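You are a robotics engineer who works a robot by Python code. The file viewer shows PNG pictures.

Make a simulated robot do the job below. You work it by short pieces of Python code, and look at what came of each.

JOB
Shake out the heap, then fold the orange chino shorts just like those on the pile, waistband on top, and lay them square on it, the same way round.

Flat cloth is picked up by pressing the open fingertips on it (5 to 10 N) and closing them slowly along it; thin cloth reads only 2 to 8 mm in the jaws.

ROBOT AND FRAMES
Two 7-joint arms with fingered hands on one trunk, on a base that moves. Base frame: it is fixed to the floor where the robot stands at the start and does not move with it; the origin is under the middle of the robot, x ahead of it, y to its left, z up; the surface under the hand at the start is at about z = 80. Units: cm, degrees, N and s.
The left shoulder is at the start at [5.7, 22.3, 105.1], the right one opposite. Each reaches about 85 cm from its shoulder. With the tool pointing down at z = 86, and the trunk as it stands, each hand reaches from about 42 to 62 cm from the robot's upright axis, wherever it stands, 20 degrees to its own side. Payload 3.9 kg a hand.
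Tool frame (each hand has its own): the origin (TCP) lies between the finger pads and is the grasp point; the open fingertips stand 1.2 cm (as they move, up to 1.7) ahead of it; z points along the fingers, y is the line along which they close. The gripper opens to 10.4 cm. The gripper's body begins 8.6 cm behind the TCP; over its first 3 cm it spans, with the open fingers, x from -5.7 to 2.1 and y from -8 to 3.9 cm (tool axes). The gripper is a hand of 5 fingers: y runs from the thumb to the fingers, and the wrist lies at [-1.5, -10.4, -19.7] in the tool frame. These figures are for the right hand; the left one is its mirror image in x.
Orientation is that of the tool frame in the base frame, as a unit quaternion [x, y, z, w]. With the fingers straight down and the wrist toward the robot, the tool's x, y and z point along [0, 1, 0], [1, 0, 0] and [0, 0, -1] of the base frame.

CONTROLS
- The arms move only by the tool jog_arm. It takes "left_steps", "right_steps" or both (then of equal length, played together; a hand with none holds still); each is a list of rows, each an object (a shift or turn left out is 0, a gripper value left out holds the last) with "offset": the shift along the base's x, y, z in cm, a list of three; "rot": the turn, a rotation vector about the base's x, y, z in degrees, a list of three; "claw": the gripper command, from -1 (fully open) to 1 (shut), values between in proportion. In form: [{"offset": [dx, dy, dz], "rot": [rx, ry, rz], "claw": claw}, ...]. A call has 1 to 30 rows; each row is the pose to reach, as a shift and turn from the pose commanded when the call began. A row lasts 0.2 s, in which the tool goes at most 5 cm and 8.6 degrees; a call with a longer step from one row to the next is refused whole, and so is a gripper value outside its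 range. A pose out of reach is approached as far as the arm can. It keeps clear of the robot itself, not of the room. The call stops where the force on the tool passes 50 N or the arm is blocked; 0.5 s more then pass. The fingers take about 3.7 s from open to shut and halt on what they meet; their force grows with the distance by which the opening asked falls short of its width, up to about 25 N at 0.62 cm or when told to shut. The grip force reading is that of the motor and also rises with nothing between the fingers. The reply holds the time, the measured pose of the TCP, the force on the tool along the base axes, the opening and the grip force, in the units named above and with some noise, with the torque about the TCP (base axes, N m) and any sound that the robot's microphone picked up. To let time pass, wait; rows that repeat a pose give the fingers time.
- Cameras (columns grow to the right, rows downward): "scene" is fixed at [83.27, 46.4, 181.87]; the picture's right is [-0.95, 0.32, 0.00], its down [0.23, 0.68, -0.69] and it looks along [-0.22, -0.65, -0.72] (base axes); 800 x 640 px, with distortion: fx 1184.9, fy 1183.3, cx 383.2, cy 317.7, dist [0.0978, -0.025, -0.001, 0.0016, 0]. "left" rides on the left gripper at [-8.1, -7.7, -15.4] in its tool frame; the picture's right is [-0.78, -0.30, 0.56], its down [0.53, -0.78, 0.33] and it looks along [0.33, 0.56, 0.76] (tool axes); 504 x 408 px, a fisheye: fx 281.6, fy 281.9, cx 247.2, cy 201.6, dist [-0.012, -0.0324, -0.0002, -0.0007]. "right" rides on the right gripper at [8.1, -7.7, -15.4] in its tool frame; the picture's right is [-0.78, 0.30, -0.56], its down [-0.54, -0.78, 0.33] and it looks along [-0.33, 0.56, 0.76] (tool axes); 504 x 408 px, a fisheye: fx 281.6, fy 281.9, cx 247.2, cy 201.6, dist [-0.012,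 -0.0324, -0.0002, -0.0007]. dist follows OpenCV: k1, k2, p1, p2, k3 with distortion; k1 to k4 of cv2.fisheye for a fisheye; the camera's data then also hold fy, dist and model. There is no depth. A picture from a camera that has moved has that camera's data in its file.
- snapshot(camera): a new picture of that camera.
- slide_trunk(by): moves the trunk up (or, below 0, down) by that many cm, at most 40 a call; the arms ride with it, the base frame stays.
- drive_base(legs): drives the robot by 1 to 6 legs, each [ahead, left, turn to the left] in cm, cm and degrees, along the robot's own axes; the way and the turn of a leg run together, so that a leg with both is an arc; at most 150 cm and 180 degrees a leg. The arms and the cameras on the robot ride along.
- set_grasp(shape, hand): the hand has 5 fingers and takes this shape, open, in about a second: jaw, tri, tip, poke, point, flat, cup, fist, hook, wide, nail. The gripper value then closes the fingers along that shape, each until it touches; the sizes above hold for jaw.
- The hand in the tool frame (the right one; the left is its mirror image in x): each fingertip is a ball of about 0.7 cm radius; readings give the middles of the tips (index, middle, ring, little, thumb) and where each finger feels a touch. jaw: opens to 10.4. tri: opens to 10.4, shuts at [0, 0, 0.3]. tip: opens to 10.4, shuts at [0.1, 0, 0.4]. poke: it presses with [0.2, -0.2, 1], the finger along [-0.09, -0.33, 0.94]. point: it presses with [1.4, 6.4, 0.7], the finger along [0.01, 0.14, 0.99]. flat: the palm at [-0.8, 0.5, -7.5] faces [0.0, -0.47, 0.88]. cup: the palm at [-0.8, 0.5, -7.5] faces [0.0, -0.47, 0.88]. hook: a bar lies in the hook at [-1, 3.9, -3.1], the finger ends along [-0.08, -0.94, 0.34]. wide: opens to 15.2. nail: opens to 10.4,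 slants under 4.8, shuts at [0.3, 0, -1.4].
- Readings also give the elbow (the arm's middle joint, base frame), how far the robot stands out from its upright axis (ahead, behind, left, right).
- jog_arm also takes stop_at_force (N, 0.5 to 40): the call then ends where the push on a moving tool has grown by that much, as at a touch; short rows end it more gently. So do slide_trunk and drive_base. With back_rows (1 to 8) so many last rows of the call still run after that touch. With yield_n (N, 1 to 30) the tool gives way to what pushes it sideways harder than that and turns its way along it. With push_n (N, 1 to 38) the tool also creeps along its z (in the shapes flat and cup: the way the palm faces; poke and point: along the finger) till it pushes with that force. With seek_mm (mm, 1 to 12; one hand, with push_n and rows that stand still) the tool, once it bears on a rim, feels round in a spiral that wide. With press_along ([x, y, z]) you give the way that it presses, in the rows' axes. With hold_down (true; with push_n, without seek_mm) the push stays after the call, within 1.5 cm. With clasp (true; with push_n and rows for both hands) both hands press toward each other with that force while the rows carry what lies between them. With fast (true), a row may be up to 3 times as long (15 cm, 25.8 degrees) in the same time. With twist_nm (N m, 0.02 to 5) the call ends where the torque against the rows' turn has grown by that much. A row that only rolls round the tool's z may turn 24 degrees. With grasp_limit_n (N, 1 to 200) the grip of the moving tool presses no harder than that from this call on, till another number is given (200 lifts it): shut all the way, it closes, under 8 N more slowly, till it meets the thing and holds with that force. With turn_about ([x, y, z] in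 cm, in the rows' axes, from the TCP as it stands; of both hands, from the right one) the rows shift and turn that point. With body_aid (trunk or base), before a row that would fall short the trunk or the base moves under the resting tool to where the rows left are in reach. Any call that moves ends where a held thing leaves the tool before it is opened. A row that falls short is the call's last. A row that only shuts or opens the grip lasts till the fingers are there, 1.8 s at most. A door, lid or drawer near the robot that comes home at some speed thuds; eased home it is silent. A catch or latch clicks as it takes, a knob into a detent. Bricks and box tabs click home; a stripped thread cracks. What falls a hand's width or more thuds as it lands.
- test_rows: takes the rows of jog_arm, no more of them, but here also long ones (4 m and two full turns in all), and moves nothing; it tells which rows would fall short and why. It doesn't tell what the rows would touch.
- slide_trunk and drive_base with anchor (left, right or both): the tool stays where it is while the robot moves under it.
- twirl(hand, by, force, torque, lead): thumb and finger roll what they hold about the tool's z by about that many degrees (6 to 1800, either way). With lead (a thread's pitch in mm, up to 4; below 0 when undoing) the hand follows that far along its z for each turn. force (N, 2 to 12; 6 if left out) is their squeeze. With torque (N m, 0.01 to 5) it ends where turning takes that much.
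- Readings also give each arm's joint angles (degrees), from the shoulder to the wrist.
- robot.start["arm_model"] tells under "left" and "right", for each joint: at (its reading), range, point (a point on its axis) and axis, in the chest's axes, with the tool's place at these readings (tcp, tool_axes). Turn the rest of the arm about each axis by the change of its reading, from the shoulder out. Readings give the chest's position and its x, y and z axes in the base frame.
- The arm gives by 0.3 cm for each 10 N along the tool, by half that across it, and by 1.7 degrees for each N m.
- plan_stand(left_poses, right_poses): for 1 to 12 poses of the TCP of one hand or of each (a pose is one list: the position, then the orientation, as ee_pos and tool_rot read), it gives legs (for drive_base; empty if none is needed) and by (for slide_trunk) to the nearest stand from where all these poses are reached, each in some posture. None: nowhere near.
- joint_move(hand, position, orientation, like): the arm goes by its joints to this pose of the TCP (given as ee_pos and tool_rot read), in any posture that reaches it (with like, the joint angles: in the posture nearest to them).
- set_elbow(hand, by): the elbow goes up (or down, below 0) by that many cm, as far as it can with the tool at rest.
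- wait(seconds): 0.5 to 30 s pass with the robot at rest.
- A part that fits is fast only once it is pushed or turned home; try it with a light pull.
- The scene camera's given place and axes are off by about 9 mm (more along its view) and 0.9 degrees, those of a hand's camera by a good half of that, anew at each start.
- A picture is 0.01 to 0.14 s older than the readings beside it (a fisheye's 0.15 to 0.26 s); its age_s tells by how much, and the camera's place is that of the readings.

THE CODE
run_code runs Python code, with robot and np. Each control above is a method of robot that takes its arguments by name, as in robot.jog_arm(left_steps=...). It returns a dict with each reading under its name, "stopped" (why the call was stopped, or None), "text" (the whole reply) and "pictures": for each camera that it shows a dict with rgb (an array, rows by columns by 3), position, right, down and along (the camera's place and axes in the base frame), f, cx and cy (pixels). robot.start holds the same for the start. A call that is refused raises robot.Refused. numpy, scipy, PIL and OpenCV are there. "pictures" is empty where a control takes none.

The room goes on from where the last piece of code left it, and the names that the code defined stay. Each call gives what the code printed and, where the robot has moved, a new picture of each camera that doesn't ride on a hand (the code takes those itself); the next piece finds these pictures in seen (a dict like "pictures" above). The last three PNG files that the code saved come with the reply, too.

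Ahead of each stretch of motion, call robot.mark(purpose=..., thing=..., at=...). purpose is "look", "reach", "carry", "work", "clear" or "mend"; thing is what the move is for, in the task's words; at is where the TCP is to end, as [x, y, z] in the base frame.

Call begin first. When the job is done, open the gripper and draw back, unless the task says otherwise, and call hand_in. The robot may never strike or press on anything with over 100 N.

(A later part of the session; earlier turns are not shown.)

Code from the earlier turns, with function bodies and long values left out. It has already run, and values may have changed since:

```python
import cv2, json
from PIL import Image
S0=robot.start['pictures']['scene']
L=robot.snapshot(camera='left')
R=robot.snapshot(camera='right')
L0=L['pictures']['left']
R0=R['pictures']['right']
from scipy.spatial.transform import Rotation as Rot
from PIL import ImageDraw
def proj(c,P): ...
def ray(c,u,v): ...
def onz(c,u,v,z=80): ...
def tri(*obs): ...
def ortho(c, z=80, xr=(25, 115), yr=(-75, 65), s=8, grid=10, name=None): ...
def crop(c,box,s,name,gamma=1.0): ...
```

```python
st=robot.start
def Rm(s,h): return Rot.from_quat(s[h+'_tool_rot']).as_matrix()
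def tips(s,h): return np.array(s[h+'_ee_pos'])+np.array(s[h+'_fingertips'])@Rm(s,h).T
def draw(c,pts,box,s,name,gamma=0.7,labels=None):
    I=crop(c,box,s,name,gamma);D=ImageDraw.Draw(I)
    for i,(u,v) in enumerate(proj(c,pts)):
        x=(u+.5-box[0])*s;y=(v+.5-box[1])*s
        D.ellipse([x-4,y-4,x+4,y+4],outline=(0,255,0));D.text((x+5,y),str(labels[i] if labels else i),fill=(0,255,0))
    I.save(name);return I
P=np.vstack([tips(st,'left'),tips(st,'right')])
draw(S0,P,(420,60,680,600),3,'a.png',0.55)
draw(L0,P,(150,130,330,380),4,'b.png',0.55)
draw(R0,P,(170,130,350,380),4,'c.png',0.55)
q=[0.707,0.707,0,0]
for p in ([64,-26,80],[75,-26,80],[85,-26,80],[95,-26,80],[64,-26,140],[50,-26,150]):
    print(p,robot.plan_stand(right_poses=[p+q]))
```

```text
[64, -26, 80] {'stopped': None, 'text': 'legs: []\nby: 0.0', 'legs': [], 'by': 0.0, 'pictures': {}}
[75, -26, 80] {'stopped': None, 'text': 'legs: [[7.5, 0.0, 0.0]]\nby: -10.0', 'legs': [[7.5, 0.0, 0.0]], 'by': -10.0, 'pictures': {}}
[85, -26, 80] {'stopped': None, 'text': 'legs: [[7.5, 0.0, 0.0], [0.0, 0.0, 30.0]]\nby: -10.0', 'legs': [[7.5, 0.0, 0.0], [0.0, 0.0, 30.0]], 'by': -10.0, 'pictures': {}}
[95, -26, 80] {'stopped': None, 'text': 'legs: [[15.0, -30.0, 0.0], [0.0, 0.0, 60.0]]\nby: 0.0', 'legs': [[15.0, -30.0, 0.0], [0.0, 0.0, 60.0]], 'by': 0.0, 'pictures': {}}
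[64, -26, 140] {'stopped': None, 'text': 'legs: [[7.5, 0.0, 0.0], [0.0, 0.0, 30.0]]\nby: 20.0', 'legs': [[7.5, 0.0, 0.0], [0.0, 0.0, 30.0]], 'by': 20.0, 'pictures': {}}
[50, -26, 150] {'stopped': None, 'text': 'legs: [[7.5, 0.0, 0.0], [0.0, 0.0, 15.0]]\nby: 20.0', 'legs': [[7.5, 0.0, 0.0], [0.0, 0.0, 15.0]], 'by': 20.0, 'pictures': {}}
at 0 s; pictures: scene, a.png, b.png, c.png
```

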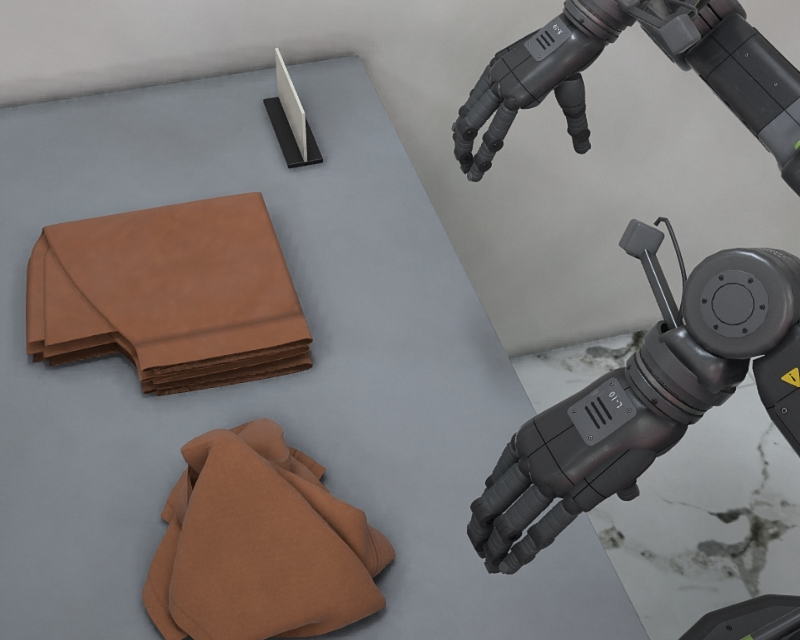

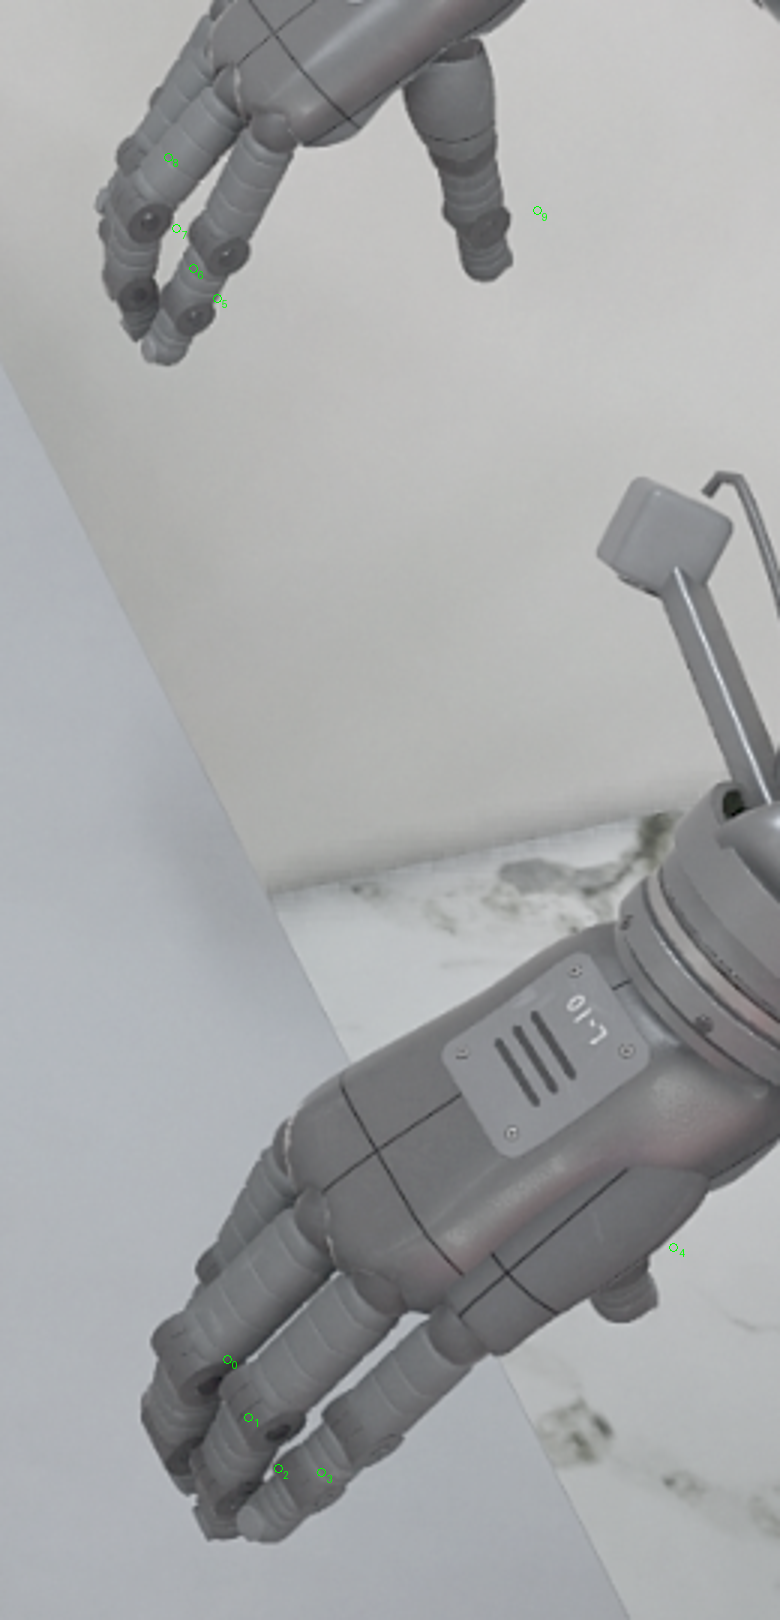

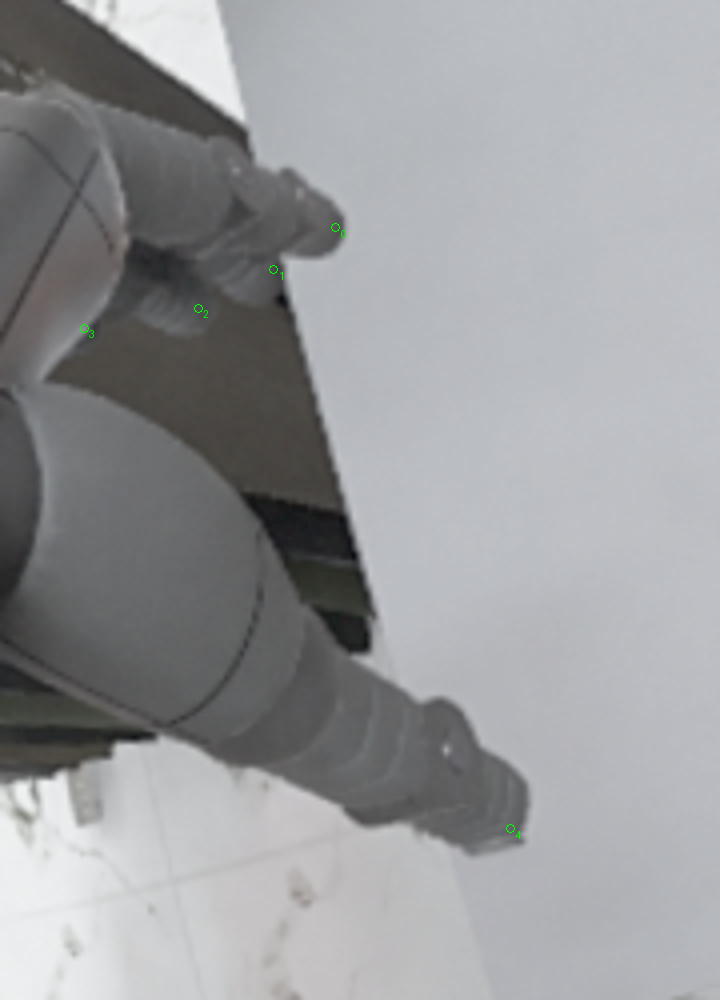

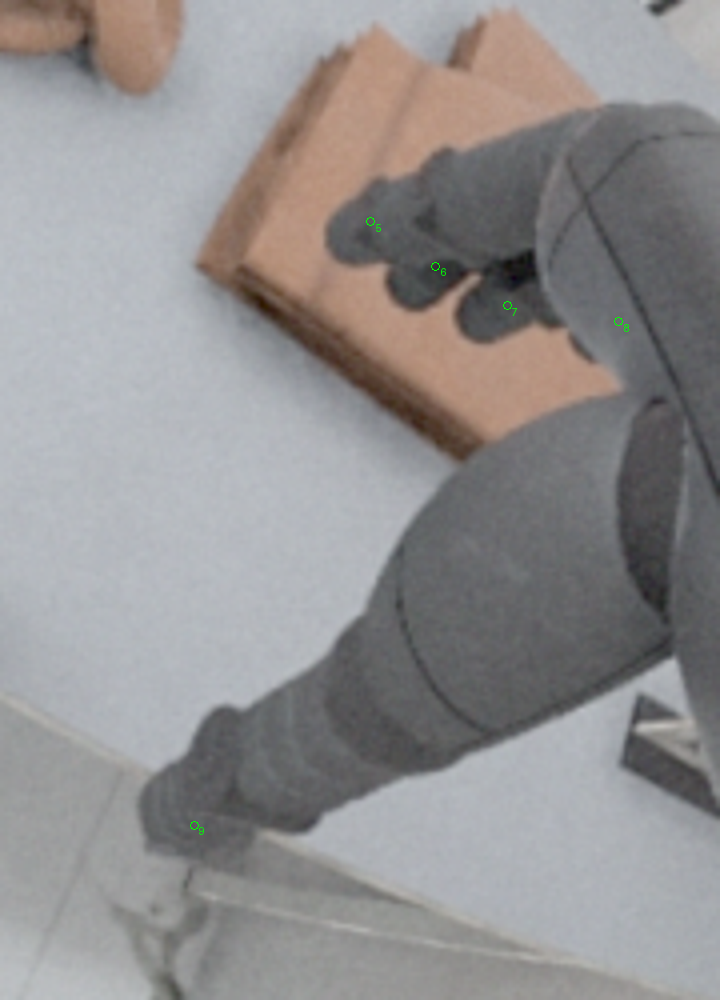

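```python
from scipy.optimize import least_squares
CAL={'scene':np.zeros(6),'left':np.zeros(6),'right':np.zeros(6)}
def adj(c,p):
    A=np.stack([c['right'],c['down'],c['along']],1)
    B=A@Rot.from_rotvec(np.radians(p[3:])).as_matrix()
    d=dict(c);d['position']=c['position']+A@p[:3];d['right'],d['down'],d['along']=B.T
    return d
def uc(o,s,p): return (o[0]+p[0]/s-.5,o[1]+p[1]/s-.5)
TL,TR=tips(st,'left'),tips(st,'right')
known=[('scene',S0,TR[4],uc((420,60),3,(487,258))),('scene',S0,TR[0],uc((420,60),3,(163,344))),('scene',S0,TL[4],uc((420,60),3,(625,1295))),('scene',S0,TL[3],uc((420,60),3,(263,1518))),('scene',S0,TL[2],uc((420,60),3,(220,1515)))]
known+=[('left',L0,TL[i],uc((150,130),4,p)) for i,p in ((0,(318,228)),(1,(255,278)),(2,(183,308)),(4,(495,818)))]
known+=[('right',R0,TR[i],uc((170,130),4,p)) for i,p in ((0,(355,238)),(1,(415,282)),(2,(487,314)),(4,(175,820)))]
shared=[[('scene',S0,(325.1,468.5)),('left',L0,(456.7,141.7)),('right',R0,(165,141.5))],
[('scene',S0,(141.9,369.9)),('left',L0,(454.8,43.2)),('right',R0,(264,135.8))],
[('scene',S0,(311.9,339.5)),('right',R0,(229.5,196.5))],
[('scene',S0,(311.9,364.5)),('right',R0,(218.8,195.8))]]
# table: z, near-right corner x,y, heading, depth, length
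edges={'near':[('scene',S0,(358,55)),('scene',S0,(510,357)),('scene',S0,(649,638)),('left',L0,(277.5,389)),('left',L0,(351,370.5)),('left',L0,(453,312)),('right',R0,(361,384)),('right',R0,(108,263)),('right',R0,(2,173))],
'far':[('left',L0,(202,118)),('left',L0,(294,50)),('left',L0,(380,1)),('right',R0,(174,1)),('right',R0,(260,66)),('right',R0,(332,132))],
'left':[('left',L0,(202,118)),('left',L0,(277.5,389)),('left',L0,(243,282))],
'right':[('scene',S0,(358,55)),('scene',S0,(1,108)),('right',R0,(361,384))]}
extra_z=[]
def fit():
    X0=np.concatenate([np.zeros(18),[79,38,-100,0,70,120]]+[tri(*[(c,*uv) for n,c,uv in s])[0] for s in shared])
    def res(X):
        C={'scene':X[:6],'left':X[6:12],'right':X[12:18]};r=[]
        r+=list(X[:6]/[.5,.5,.9,.55,.55,.55])+list(X[6:18]/([.3,.3,.5,.33,.33,.33]*2))
        for n,c,P,uv in known: r+=list((proj(adj(c,C[n]),P)[0]-uv)/2.0)
        for i,s in enumerate(shared):
            for n,c,uv in s: r+=list((proj(adj(c,C[n]),X[24+3*i:27+3*i])[0]-uv)/1.0)
        z,x0,y0,a,dp,ln=X[18:24];e1=np.array([np.cos(np.radians(a)),np.sin(np.radians(a))]);e2=np.array([-e1[1],e1[0]])
        for k,o in edges.items():
            for n,c,uv in o:
                p=onz(adj(c,C[n]),*uv,z)[:2]-[x0,y0]
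                r.append({'near':p@e1,'far':p@e1-dp,'left':p@e2-ln,'right':p@e2}[k]/(0.2 if n=='scene' else 0.5))
        for zz in extra_z: r.append((z-zz)/0.1)
        return np.array(r)
    s=least_squares(res,X0,loss='soft_l1');X=s.x
    CAL.update({'scene':X[:6],'left':X[6:12],'right':X[12:18]})
    np.set_printoptions(precision=2,suppress=True,linewidth=160)
    print(CAL,X[18:24],X[24:].reshape(-1,3),s.fun,sep='\n');return X
X=fit()
Sc,Lc,Rc=adj(S0,CAL['scene']),adj(L0,CAL['left']),adj(R0,CAL['right'])
ZT=X[18]
ortho(Sc,ZT,(35,105),(-95,0),12,name='os.png');ortho(Lc,ZT,(55,95),(-45,0),24,5,name='ol.png');ortho(Rc,ZT,(55,95),(-45,0),24,5,name='or.png')
```

```text
{'scene': array([ 0.29, -0.3 , -0.05,  0.53,  0.64, -0.1 ]), 'left': array([ 0.08, -0.08, -0.64, -0.11,  0.81,  0.34]), 'right': array([ 0.27, -0.2 , -0.77,  0.2 ,  0.04, -0.4 ])}
[  80.11   33.99 -101.64   -3.01   71.61  122.74]
[[ 62.59 -27.57  80.87]
 [ 78.23 -44.98  83.84]
 [ 59.03 -43.65  83.45]
 [ 59.53 -42.4   80.72]]
[ 0.59 -0.6  -0.06  0.96  1.17 -0.19  0.28 -0.26 -1.28 -0.32  2.46  1.04  0.91 -0.66 -1.55  0.59  0.12 -1.22 -0.13 -0.28  0.83 -0.31 -0.94 -0.38  0.73  0.2
  0.72  0.04 -0.14  0.45  0.27 -0.67  0.11  0.33 -0.71 -0.72 -0.02  0.01  0.36 -0.13  0.03  0.7   0.33 -0.37 -0.3   0.06  1.08 -0.32 -1.34 -0.18 -0.13 -0.17
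  0.09  0.04 -0.47 -0.03  0.11  0.13  0.28 -0.03 -0.12 -0.13 -0.31  0.04  0.76 -1.11 -0.26  0.84 -0.2   2.64 -0.06 -0.13 -0.23 -0.62  0.38  0.56  0.13 -0.88
  0.21 -1.1   0.1   0.83  0.18 -0.53  1.09]
at 0 s; pictures: os.png, ol.png, or.png
```

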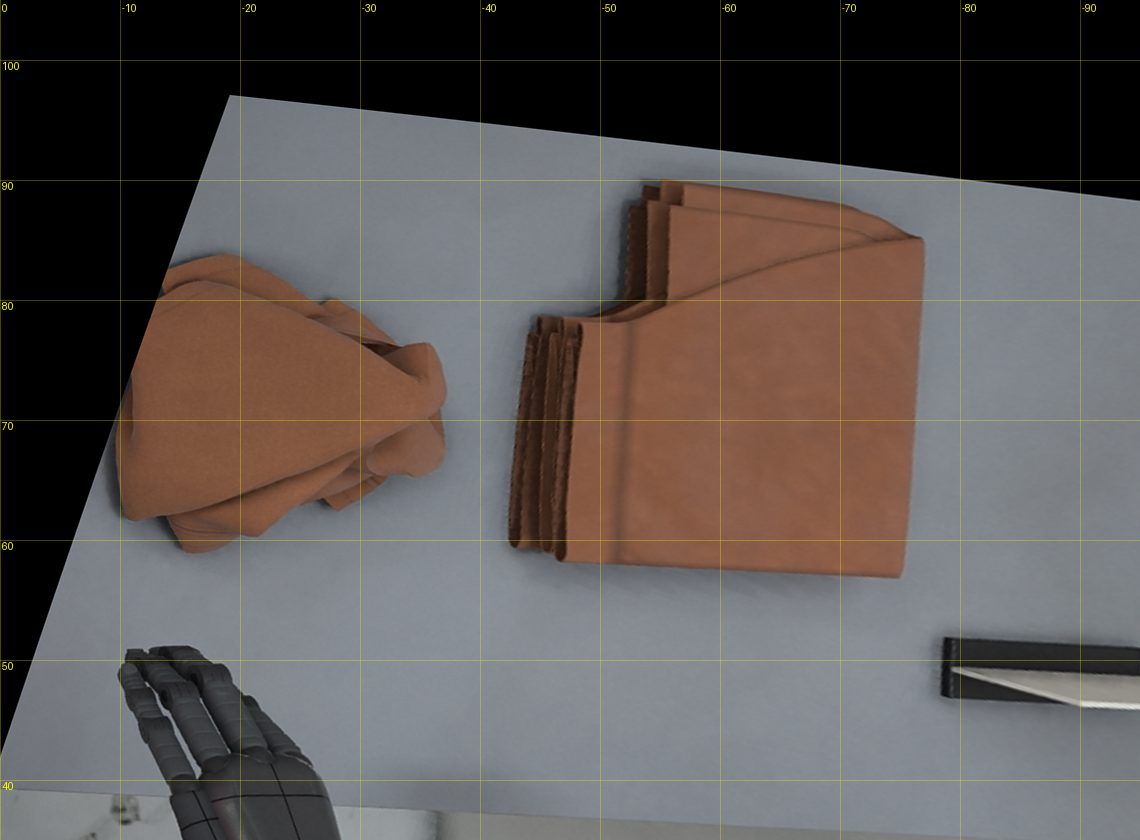

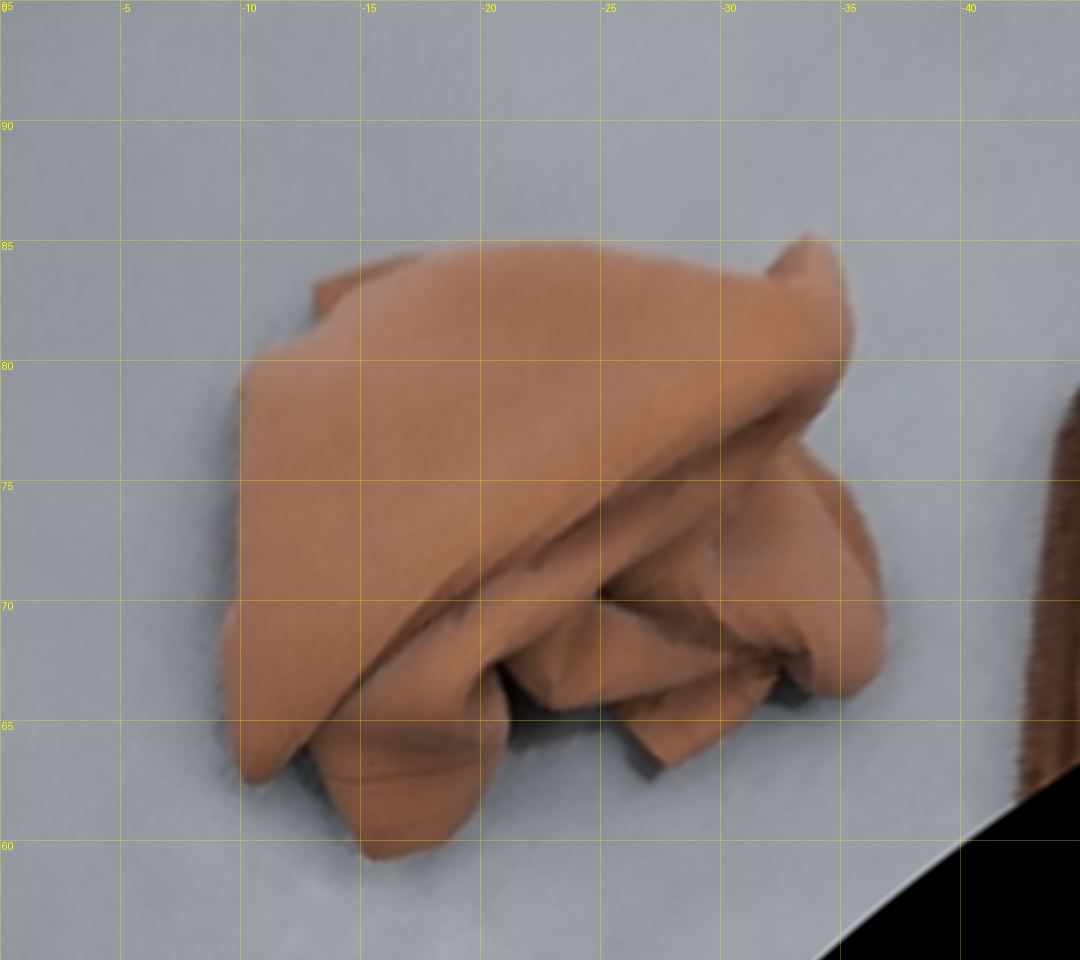

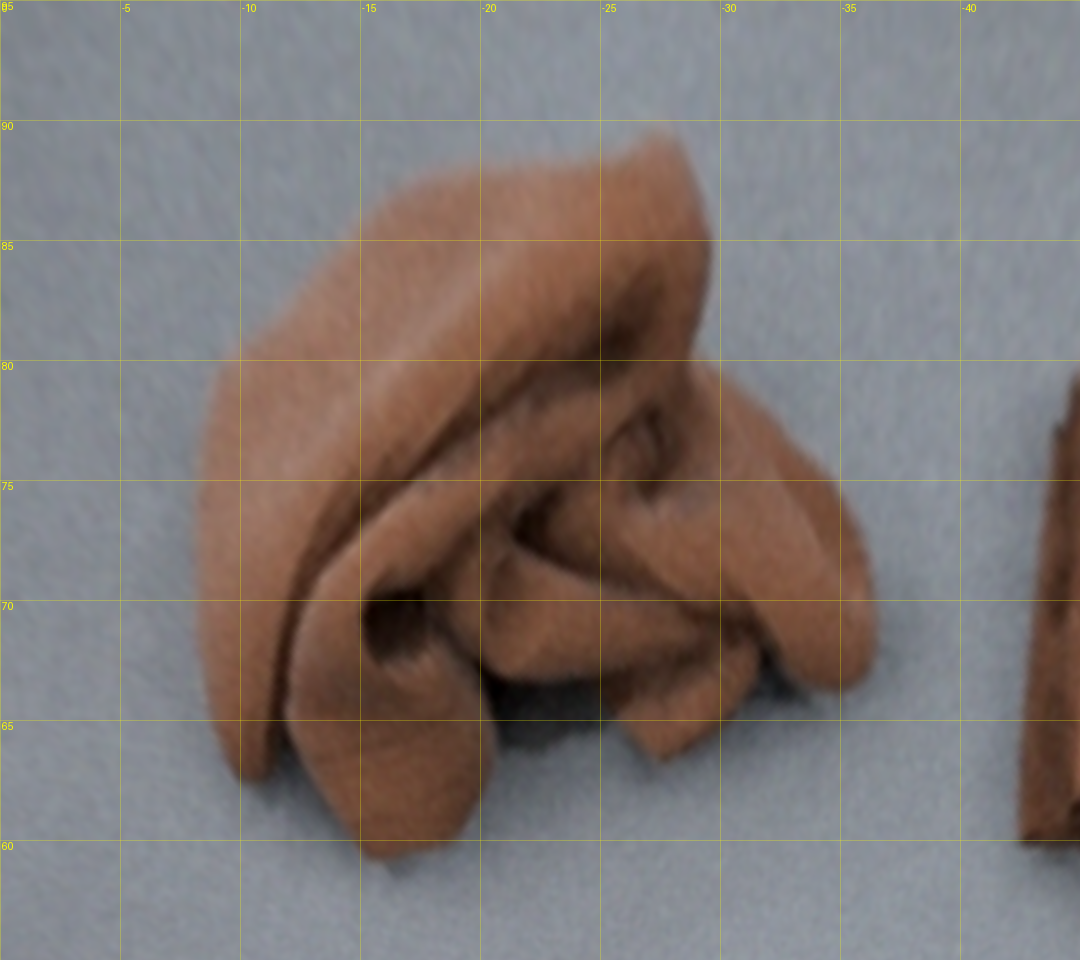

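```python
def snap(cam,n=1):
    ps=[robot.snapshot(camera=cam)['pictures'][cam] for _ in range(n)]
    c=adj(ps[-1],CAL[cam]); c['raw']=ps[-1]
    if n>1:
        c['fl']=np.mean([p['rgb'].astype(float) for p in ps],0); c['rgb']=np.round(c['fl']).astype(np.uint8)
    return c
def enh(c,box,s,name,k=3.0,sig=6):
    a=c.get('fl',c['rgb'].astype(float))[box[1]:box[3],box[0]:box[2]]
    g=a.mean(2);b=cv2.GaussianBlur(g,(0,0),sig)
    o=np.clip((a/255)**0.7*255+(k*np.clip(g-b,-15,15))[...,None],0,255).astype(np.uint8)
    I=Image.fromarray(o).resize(((box[2]-box[0])*s,(box[3]-box[1])*s),Image.BICUBIC);I.save(name);return I
Sa=snap('scene',8)
enh(Sa,(145,410,345,560),8,'a.png',4,3)
enh(Sa,(10,180,330,400),5,'b.png',4,3)
for p in ([105,-26,80],[115,-26,80],[100,10,80]):
    print(p,robot.plan_stand(right_poses=[p+q])['text'],robot.plan_stand(left_poses=[p+q])['text'])
print(robot.plan_stand(left_poses=[[90,10,80]+q],right_poses=[[90,-35,80]+q])['text'])
print(robot.plan_stand(left_poses=[[80,10,80]+q],right_poses=[[80,-35,80]+q])['text'])
print(robot.plan_stand(left_poses=[[100,10,80]+q],right_poses=[[100,-35,80]+q])['text'])
```

```text
[105, -26, 80] legs: [[22.5, -37.5, 0.0], [0.0, 0.0, 60.0]]
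by: 0.0 legs: [[22.5, -37.5, 0.0], [0.0, 0.0, -60.0]]
by: 0.0
[115, -26, 80] legs: None
by: None legs: None
by: None
[100, 10, 80] legs: [[52.5, 52.5, 0.0]]
by: 20.0 legs: [[60.0, 60.0, 0.0], [0.0, 0.0, -60.0]]
by: -10.0
legs: [[30.0, -45.0, 0.0]]
by: 0.0
legs: [[15.0, -30.0, 0.0]]
by: -10.0
legs: None
by: None
at 0 s; pictures: scene, a.png, b.png
```

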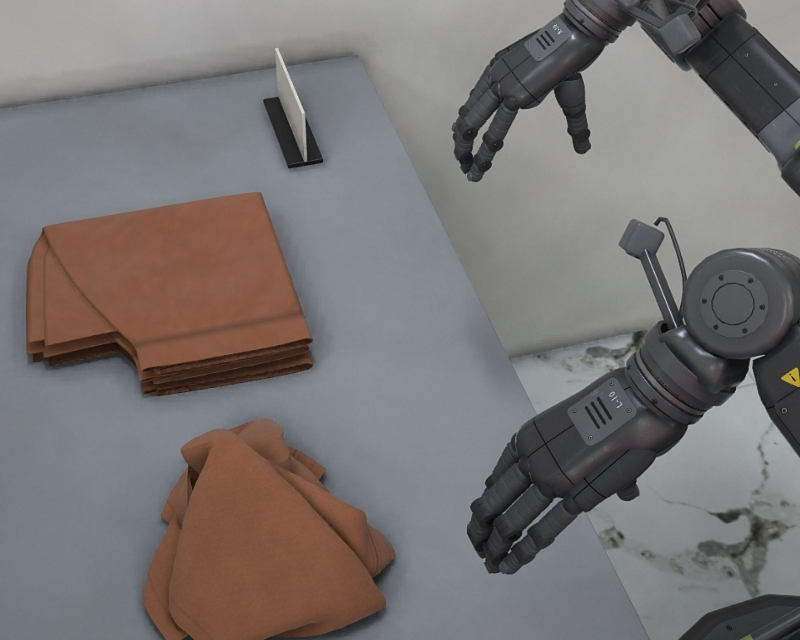

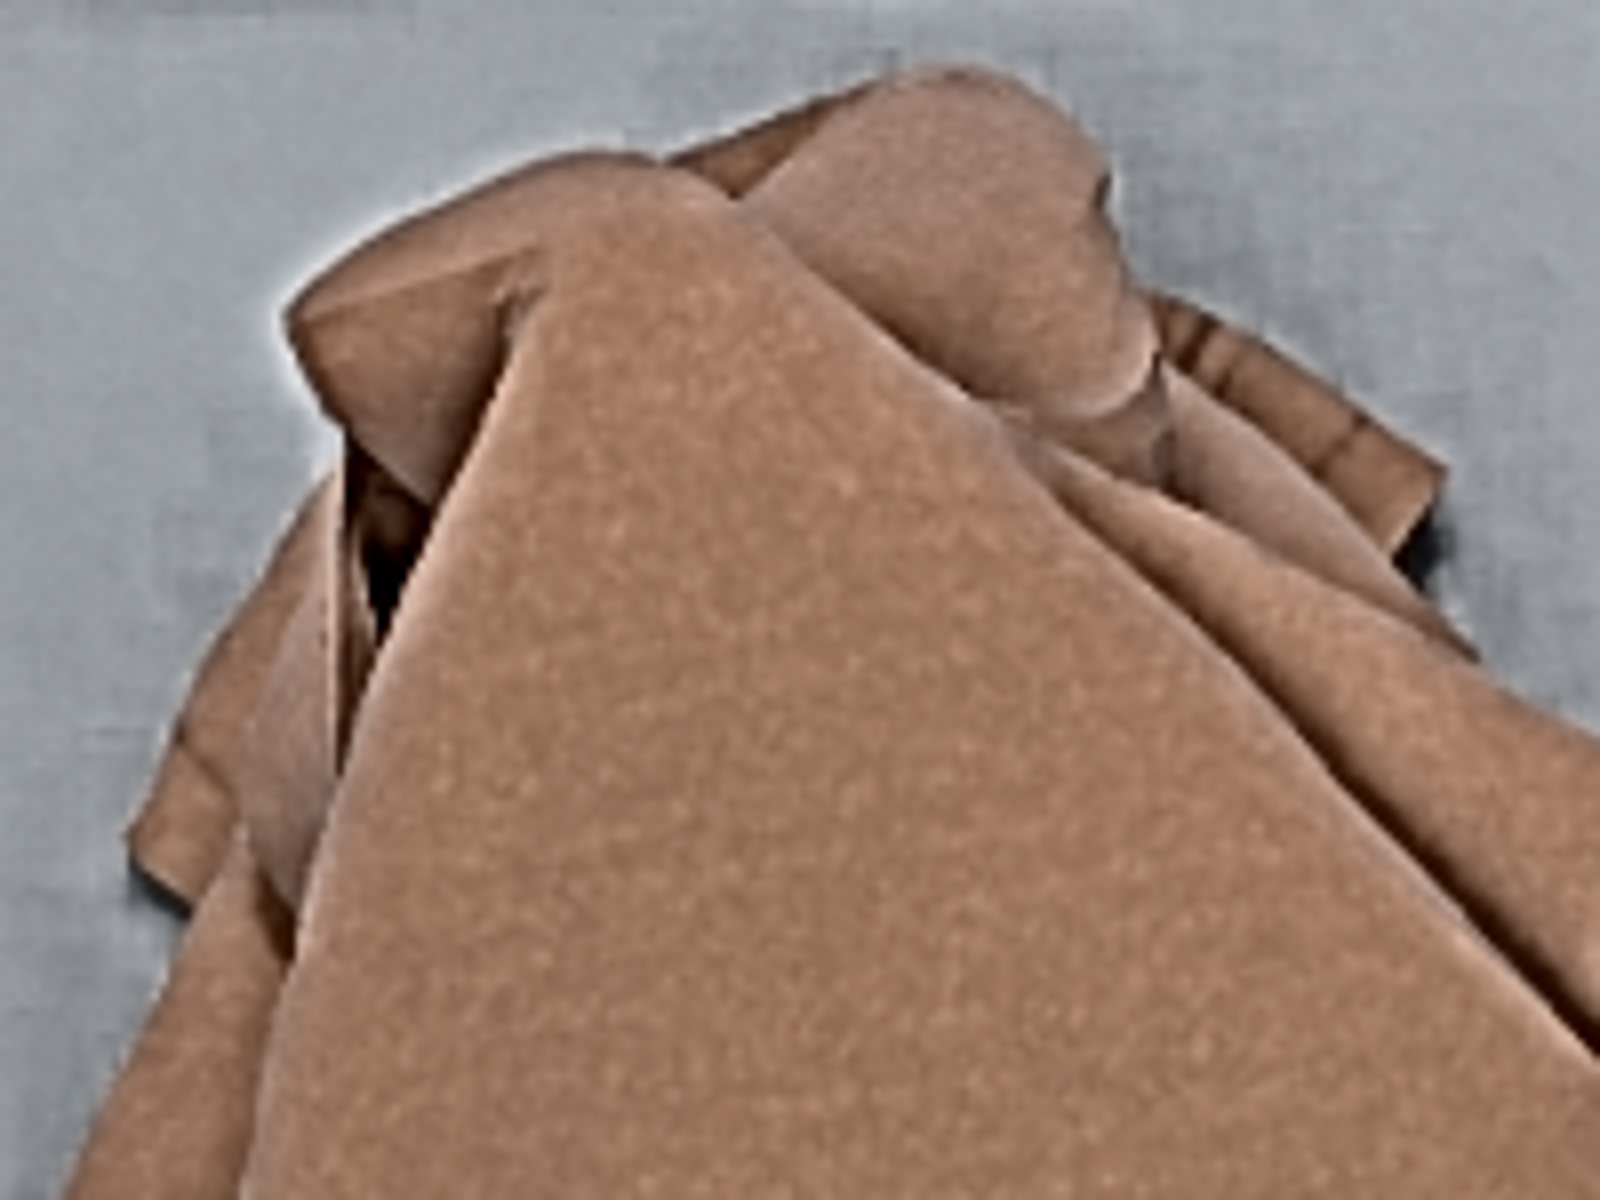

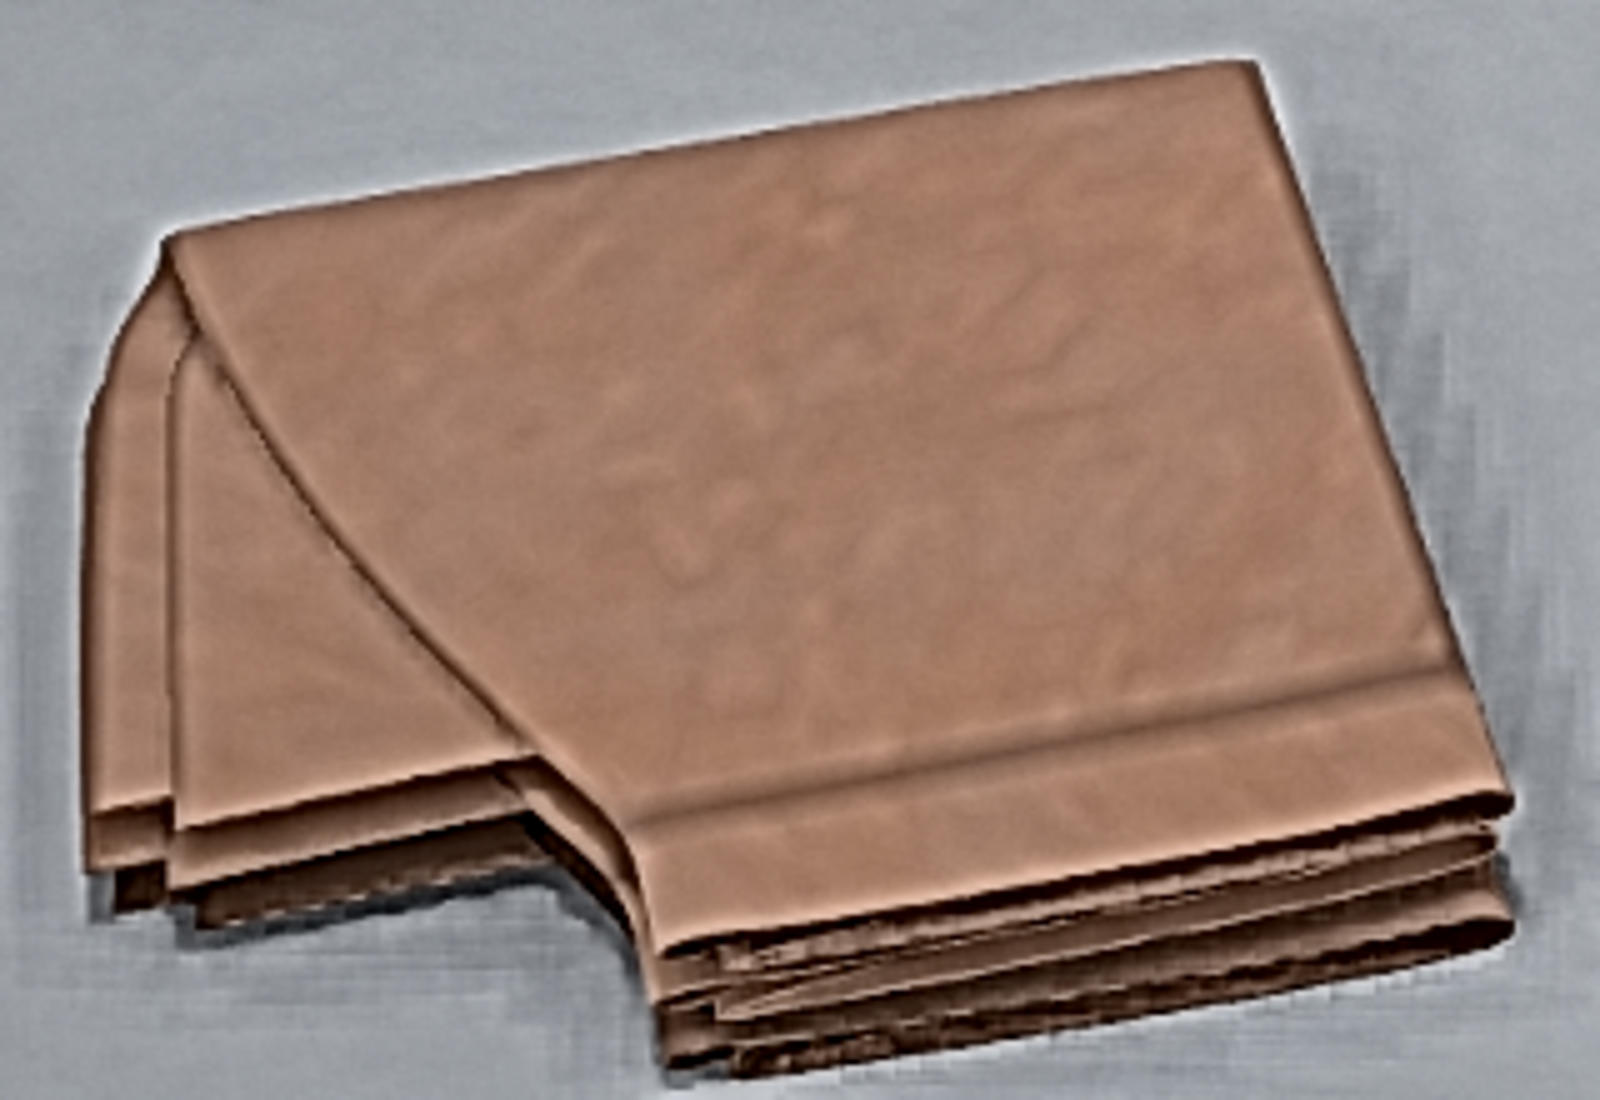

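```python
La=snap('left',8);Ra=snap('right',8)
print('left leg foot',onz(Ra,58.5,256.5,0),' right leg foot',onz(Ra,218,351,0))
print(onz(La,351,373,78),onz(La,361,407,40),onz(Ra,44,216,50), onz(Ra,325,375,77))
I1=ortho(La,0,(-20,70),(-60,60),6);I2=ortho(Ra,0,(-20,70),(-110,40),6)
I=Image.new('RGB',(I1.width+I2.width,I1.height));I.paste(I1,(0,0));I.paste(I2,(I1.width,0));I.save('a.png')
enh(La,(330,50,480,205),8,'b.png',3,3)
enh(Ra,(85,45,225,160),9,'c.png',3,3)
```

```text
left leg foot [ 41.75 -12.44   0.  ]  right leg foot [ 37.66 -98.28   0.  ]
[38.91  8.06 78.  ] [20.85 20.32 40.  ] [43.52 -9.82 50.  ] [ 34.75 -87.52  77.  ]
at 0 s; pictures: a.png, b.png, c.png
```

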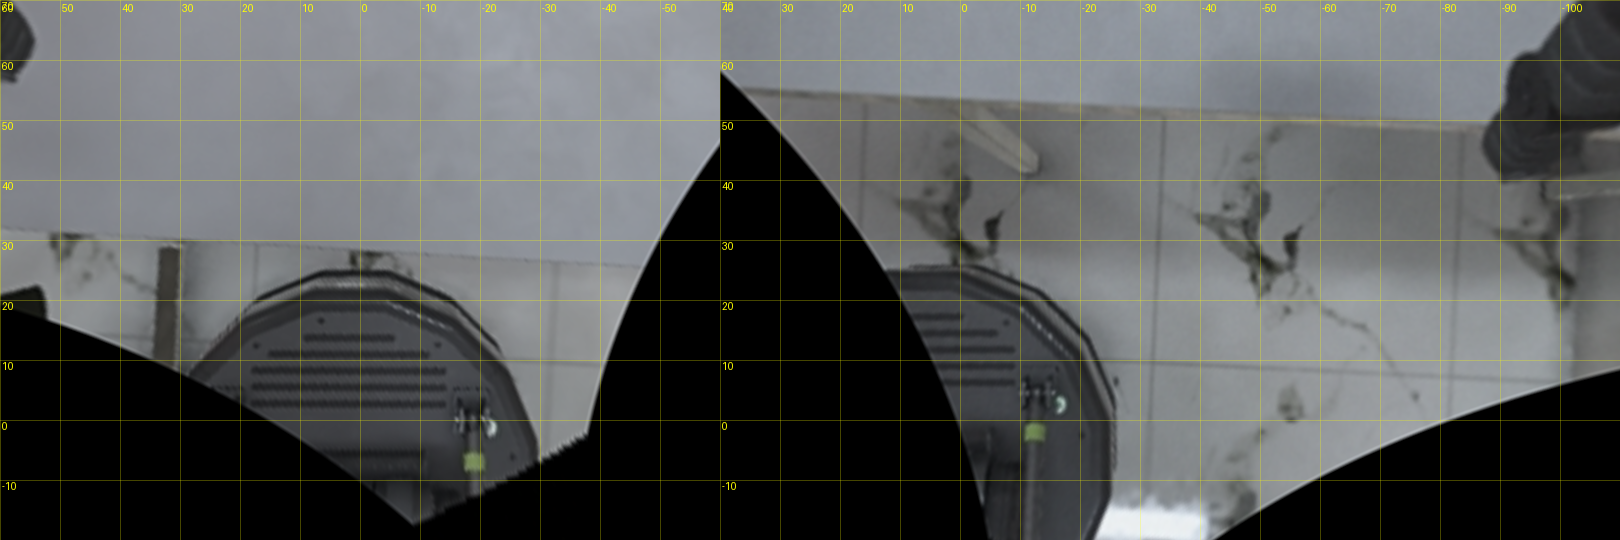

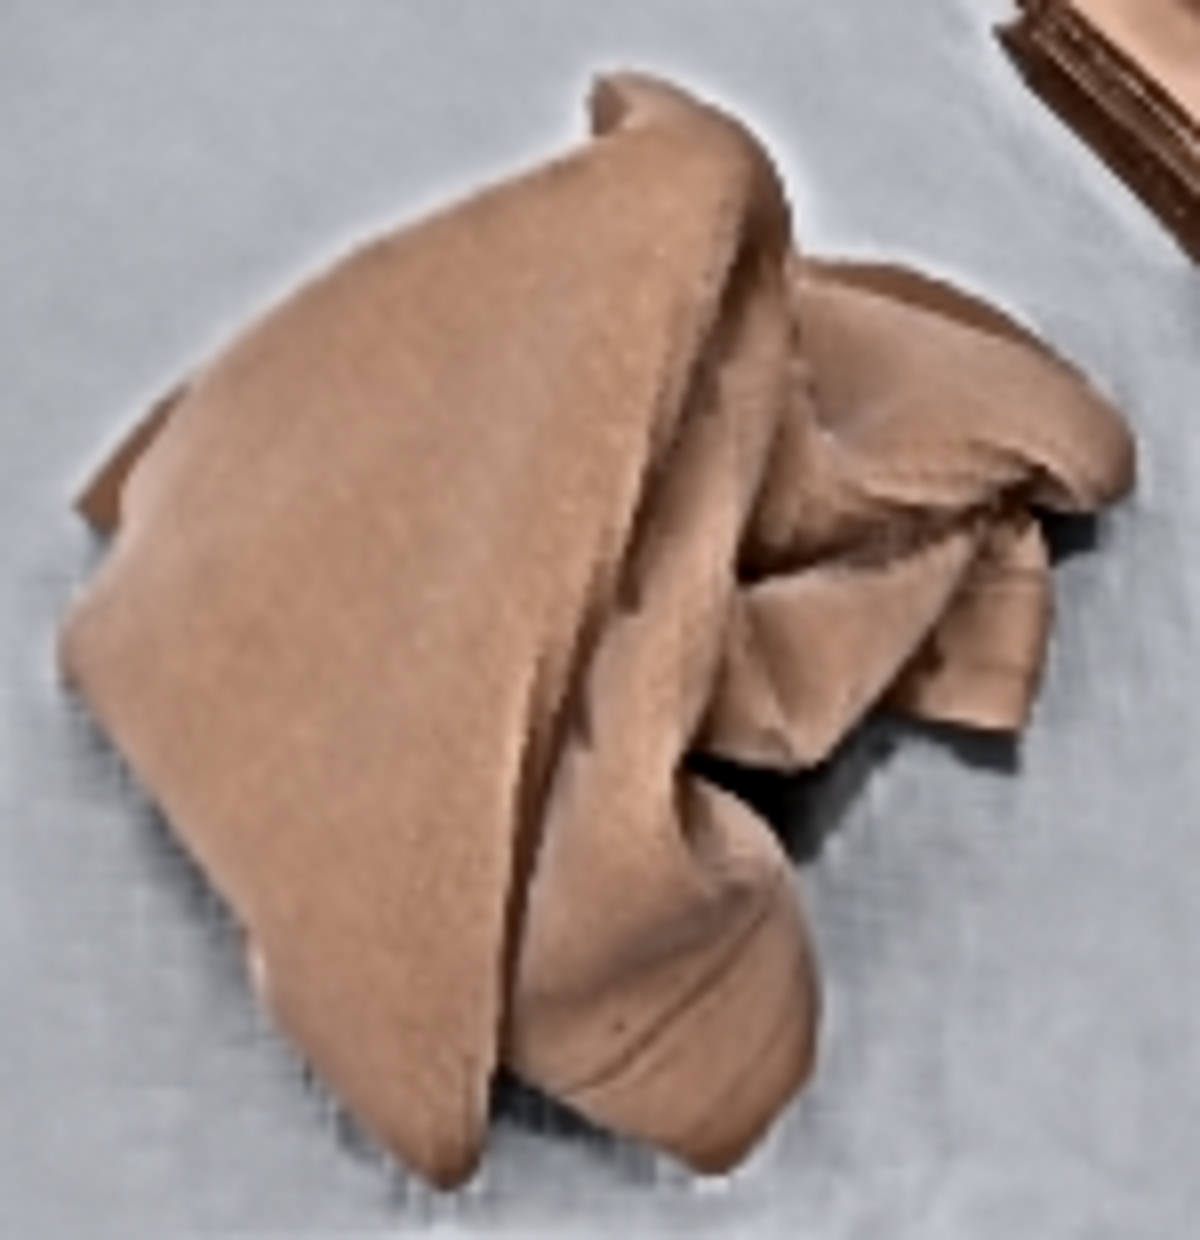

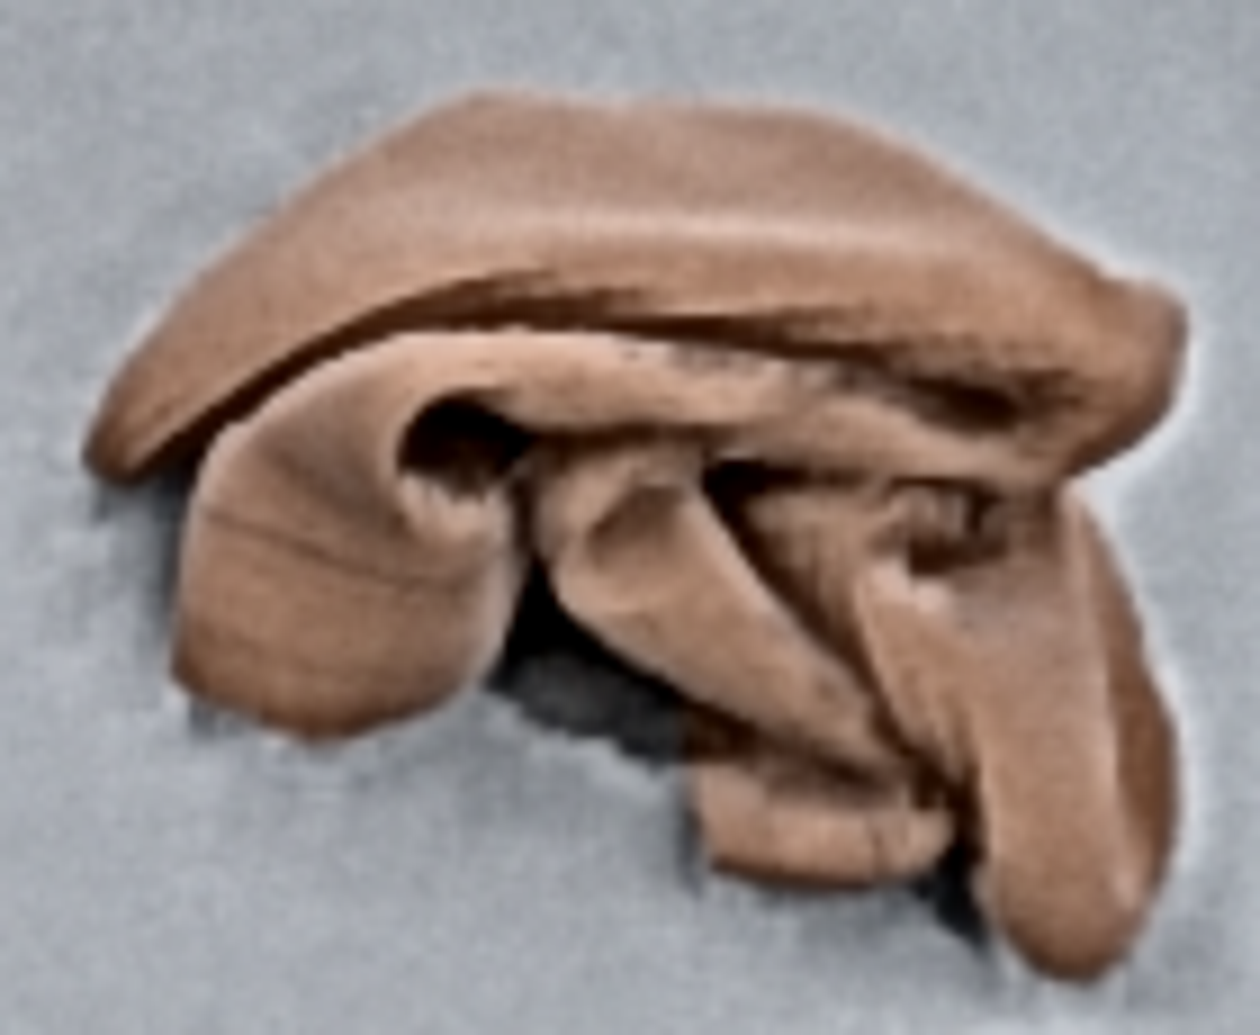

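```python
AM=robot.start['arm_model']
def rodr(a,t):
    K=np.array([[0,-a[2],a[1]],[a[2],0,-a[0]],[-a[1],a[0],0]]);return np.eye(3)+np.sin(t)*K+(1-np.cos(t))*K@K
for h in AM:
    m=AM[h];m['_p']=np.array(m['point']);m['_a']=np.array(m['axis']);m['_a']/=np.linalg.norm(m['_a'],axis=1)[:,None]
def fk(h,qd,full=False):
    m=AM[h];R=np.eye(3);t=np.zeros(3);ps=[];ax=[]
    for i in range(7):
        ps.append(R@m['_p'][i]+t);ax.append(R@m['_a'][i])
        Ri=rodr(m['_a'][i],np.radians(qd[i]-m['at'][i]));t=t+R@(m['_p'][i]-Ri@m['_p'][i]);R=R@Ri
    p=R@np.array(m['tcp'])+t;Rt=R@np.array(m['tool_axes']).T
    return (p,Rt,np.array(ps),np.array(ax)) if full else (p,Rt)
def ik(h,p,R,chest,q0,it=60):
    cp,cR=chest;p=cR.T@(np.array(p,float)-cp);R=cR.T@R
    rg=np.array(AM[h]['range']);lo=rg[:,0]+3;hi=rg[:,1]-3;q=np.clip(np.array(q0,float),lo,hi)
    for k in range(it):
        pp,RR,ps,ax=fk(h,q,True)
        e=np.concatenate([p-pp,20*Rot.from_matrix(R@RR.T).as_rotvec()])
        if np.linalg.norm(e)<0.03:break
        J=np.vstack([np.cross(ax,pp-ps).T,20*ax.T])
        w=np.ones(7)
        for _ in range(2):
            Jw=J*w;dq=np.degrees(w*(Jw.T@np.linalg.solve(Jw@Jw.T+4*np.eye(6),e)))
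            w=np.where(((q>=hi)&(dq>0))|((q<=lo)&(dq<0)),0,w)
        dq*=min(1,15/np.abs(dq).max());q=np.clip(q+dq,lo,hi)
    return q,float(np.linalg.norm(e)),cp+ps@cR.T
def chest_of(s): return np.array(s['chest position']),np.array(s['chest axes']).T
R0d=np.array([[0,1,0],[1,0,0],[0,0,-1.]])  # fingers down, wrist to robot
def Rz(a):return Rot.from_euler('z',a,degrees=True).as_matrix()
def Ry(a):return Rot.from_euler('y',a,degrees=True).as_matrix()
def Rx(a):return Rot.from_euler('x',a,degrees=True).as_matrix()
def ori(yaw=0,pitch=0,roll=0):
    # pitch>0: fingers point forward (thumb under); roll>0: fingers point to the hand's own +y (left) side
    return Rz(yaw)@Ry(-pitch)@Rx(roll)@R0d
cur=robot.start
CMD={h:[np.array(cur[h+'_ee_pos']),Rm(cur,h)] for h in('left','right')}
CLAW={'left':-1.,'right':-1.}
def sync(hs=('left','right')):
    for h in hs: CMD[h]=[np.array(cur[h+'_ee_pos']),Rm(cur,h)]
def show(s,keys=('ee_pos','ft_force','width','grip_force','joint angles','elbow')):
    print('stopped:',s['stopped'],'t',s.get('time'))
    for h in('left','right'): print(h,{k:s.get(h+'_'+k) for k in keys})
    print(s.get('robot x, y, heading'),s.get('chest position'),s.get('trunk travel left (down, up)'))
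from scipy.spatial.transform import Slerp
from scipy.interpolate import CubicSpline,PchipInterpolator
def path(h,wps,n,ease=True):
    # wps: list of (pos,R,claw); smooth path from the commanded pose, n rows
    P=[CMD[h][0]]+[np.array(w[0],float) for w in wps];Rs=[CMD[h][1]]+[w[1] for w in wps]
    C=[CLAW[h]]
    for w in wps: C.append(w[2] if len(w)>2 and w[2] is not None else C[-1])
    d=[max(np.linalg.norm(P[i+1]-P[i])/5,np.degrees(Rot.from_matrix(Rs[i+1]@Rs[i].T).magnitude())/8.6,1e-3) for i in range(len(wps))]
    t=np.concatenate([[0],np.cumsum(d)]);u=np.arange(1,n+1)/n
    if ease: u=u-0.35*np.sin(2*np.pi*u)/(2*np.pi)
    u=np.clip(u*t[-1],0,t[-1])
    pp=PchipInterpolator(t,np.array(P))(u);rr=Slerp(t,Rot.from_matrix(np.array(Rs)))(u).as_matrix();cc=np.interp(u,t,C)
    return [(pp[i],rr[i],cc[i]) for i in range(n)]
def rows(h,poses):
    return [{'offset':[float(x) for x in p-CMD[h][0]],'rot':[float(x) for x in np.degrees(Rot.from_matrix(R@CMD[h][1].T).as_rotvec())],'claw':float(np.clip(c,-1,1))} for p,R,c in poses]
def test(**P): 
    r=robot.test_rows(**{h+'_steps':rows(h,p) for h,p in P.items()});print(r['text']);return r
def go(left=None,right=None,quiet=False,**kw):
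    global cur
    P={h:p for h,p in(('left',left),('right',right)) if p is not None}
    cur=robot.jog_arm(**{h+'_steps':rows(h,p) for h,p in P.items()},**kw)
    for h,p in P.items():
        CLAW[h]=float(p[-1][2])
        if cur['stopped'] or 'push_n' in kw or np.linalg.norm(np.array(cur[h+'_ee_pos'])-p[-1][0])>0.6: sync([h])
        else: CMD[h]=[np.array(p[-1][0]),p[-1][1]]
    if not quiet: show(cur)
    return cur
ch=chest_of(cur)
for h in AM: print(ch[0]+ch[1]@fk(h,cur[h+'_joint angles'])[0])
for yaw in(-45,-20,0,20):
  for pit in(0,25):
    qq,e,ps=ik('right',[62.6,-27.8,81],ori(yaw,pit),ch,cur['right_joint angles']);print(yaw,pit,qq,round(e,2),ps[3])
test(right=path('right',[([60,-28,92],ori(0,0)),([62.6,-27.8,81],ori(0,0))],12));
```

```text
[ 53.36   2.64 109.75]
[ 37.49 -37.25 109.24]
-45 0 [ 107.24   38.54 -109.82   86.59 -120.67   79.1   -80.28] 0.0 [ 32.38 -41.25 108.07]
-45 25 [ 101.61   35.68 -112.29   96.63 -149.07   93.12  -64.03] 0.0 [ 33.44 -39.91 105.39]
-20 0 [ 108.24   45.84 -110.7    91.48 -121.52   62.78 -102.37] 0.0 [ 29.73 -44.51 108.1 ]
-20 25 [ 102.42   49.03 -113.56  106.22 -161.     69.79  -76.29] 0.03 [ 28.61 -45.84 105.49]
0 0 [ 108.16   50.09 -110.56   90.7  -114.22   49.72 -126.89] 0.0 [ 28.04 -46.24 107.81]
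0 25 [  68.48   58.61  -69.53  106.09 -161.     50.13 -113.28] 0.04 [ 22.1  -49.3   96.14]
20 0 [ 106.84   52.   -109.01   85.89  -95.92   41.35 -161.27] 0.03 [ 27.3  -46.96 107.25]
20 25 [  96.95   63.43 -105.9    98.95 -146.78   18.14 -120.92] 0.02 [ 22.07 -50.75 103.86]
every row is in reach
right fingertips at the last pose, as now bent (base frame): [[68.3, -27.1, 80.8], [68.4, -28.8, 80.7], [68.4, -30.5, 81.2], [68.2, -32.0, 83.1], [56.6, -27.7, 80.9]]
at 0 s; pictures: scene
```

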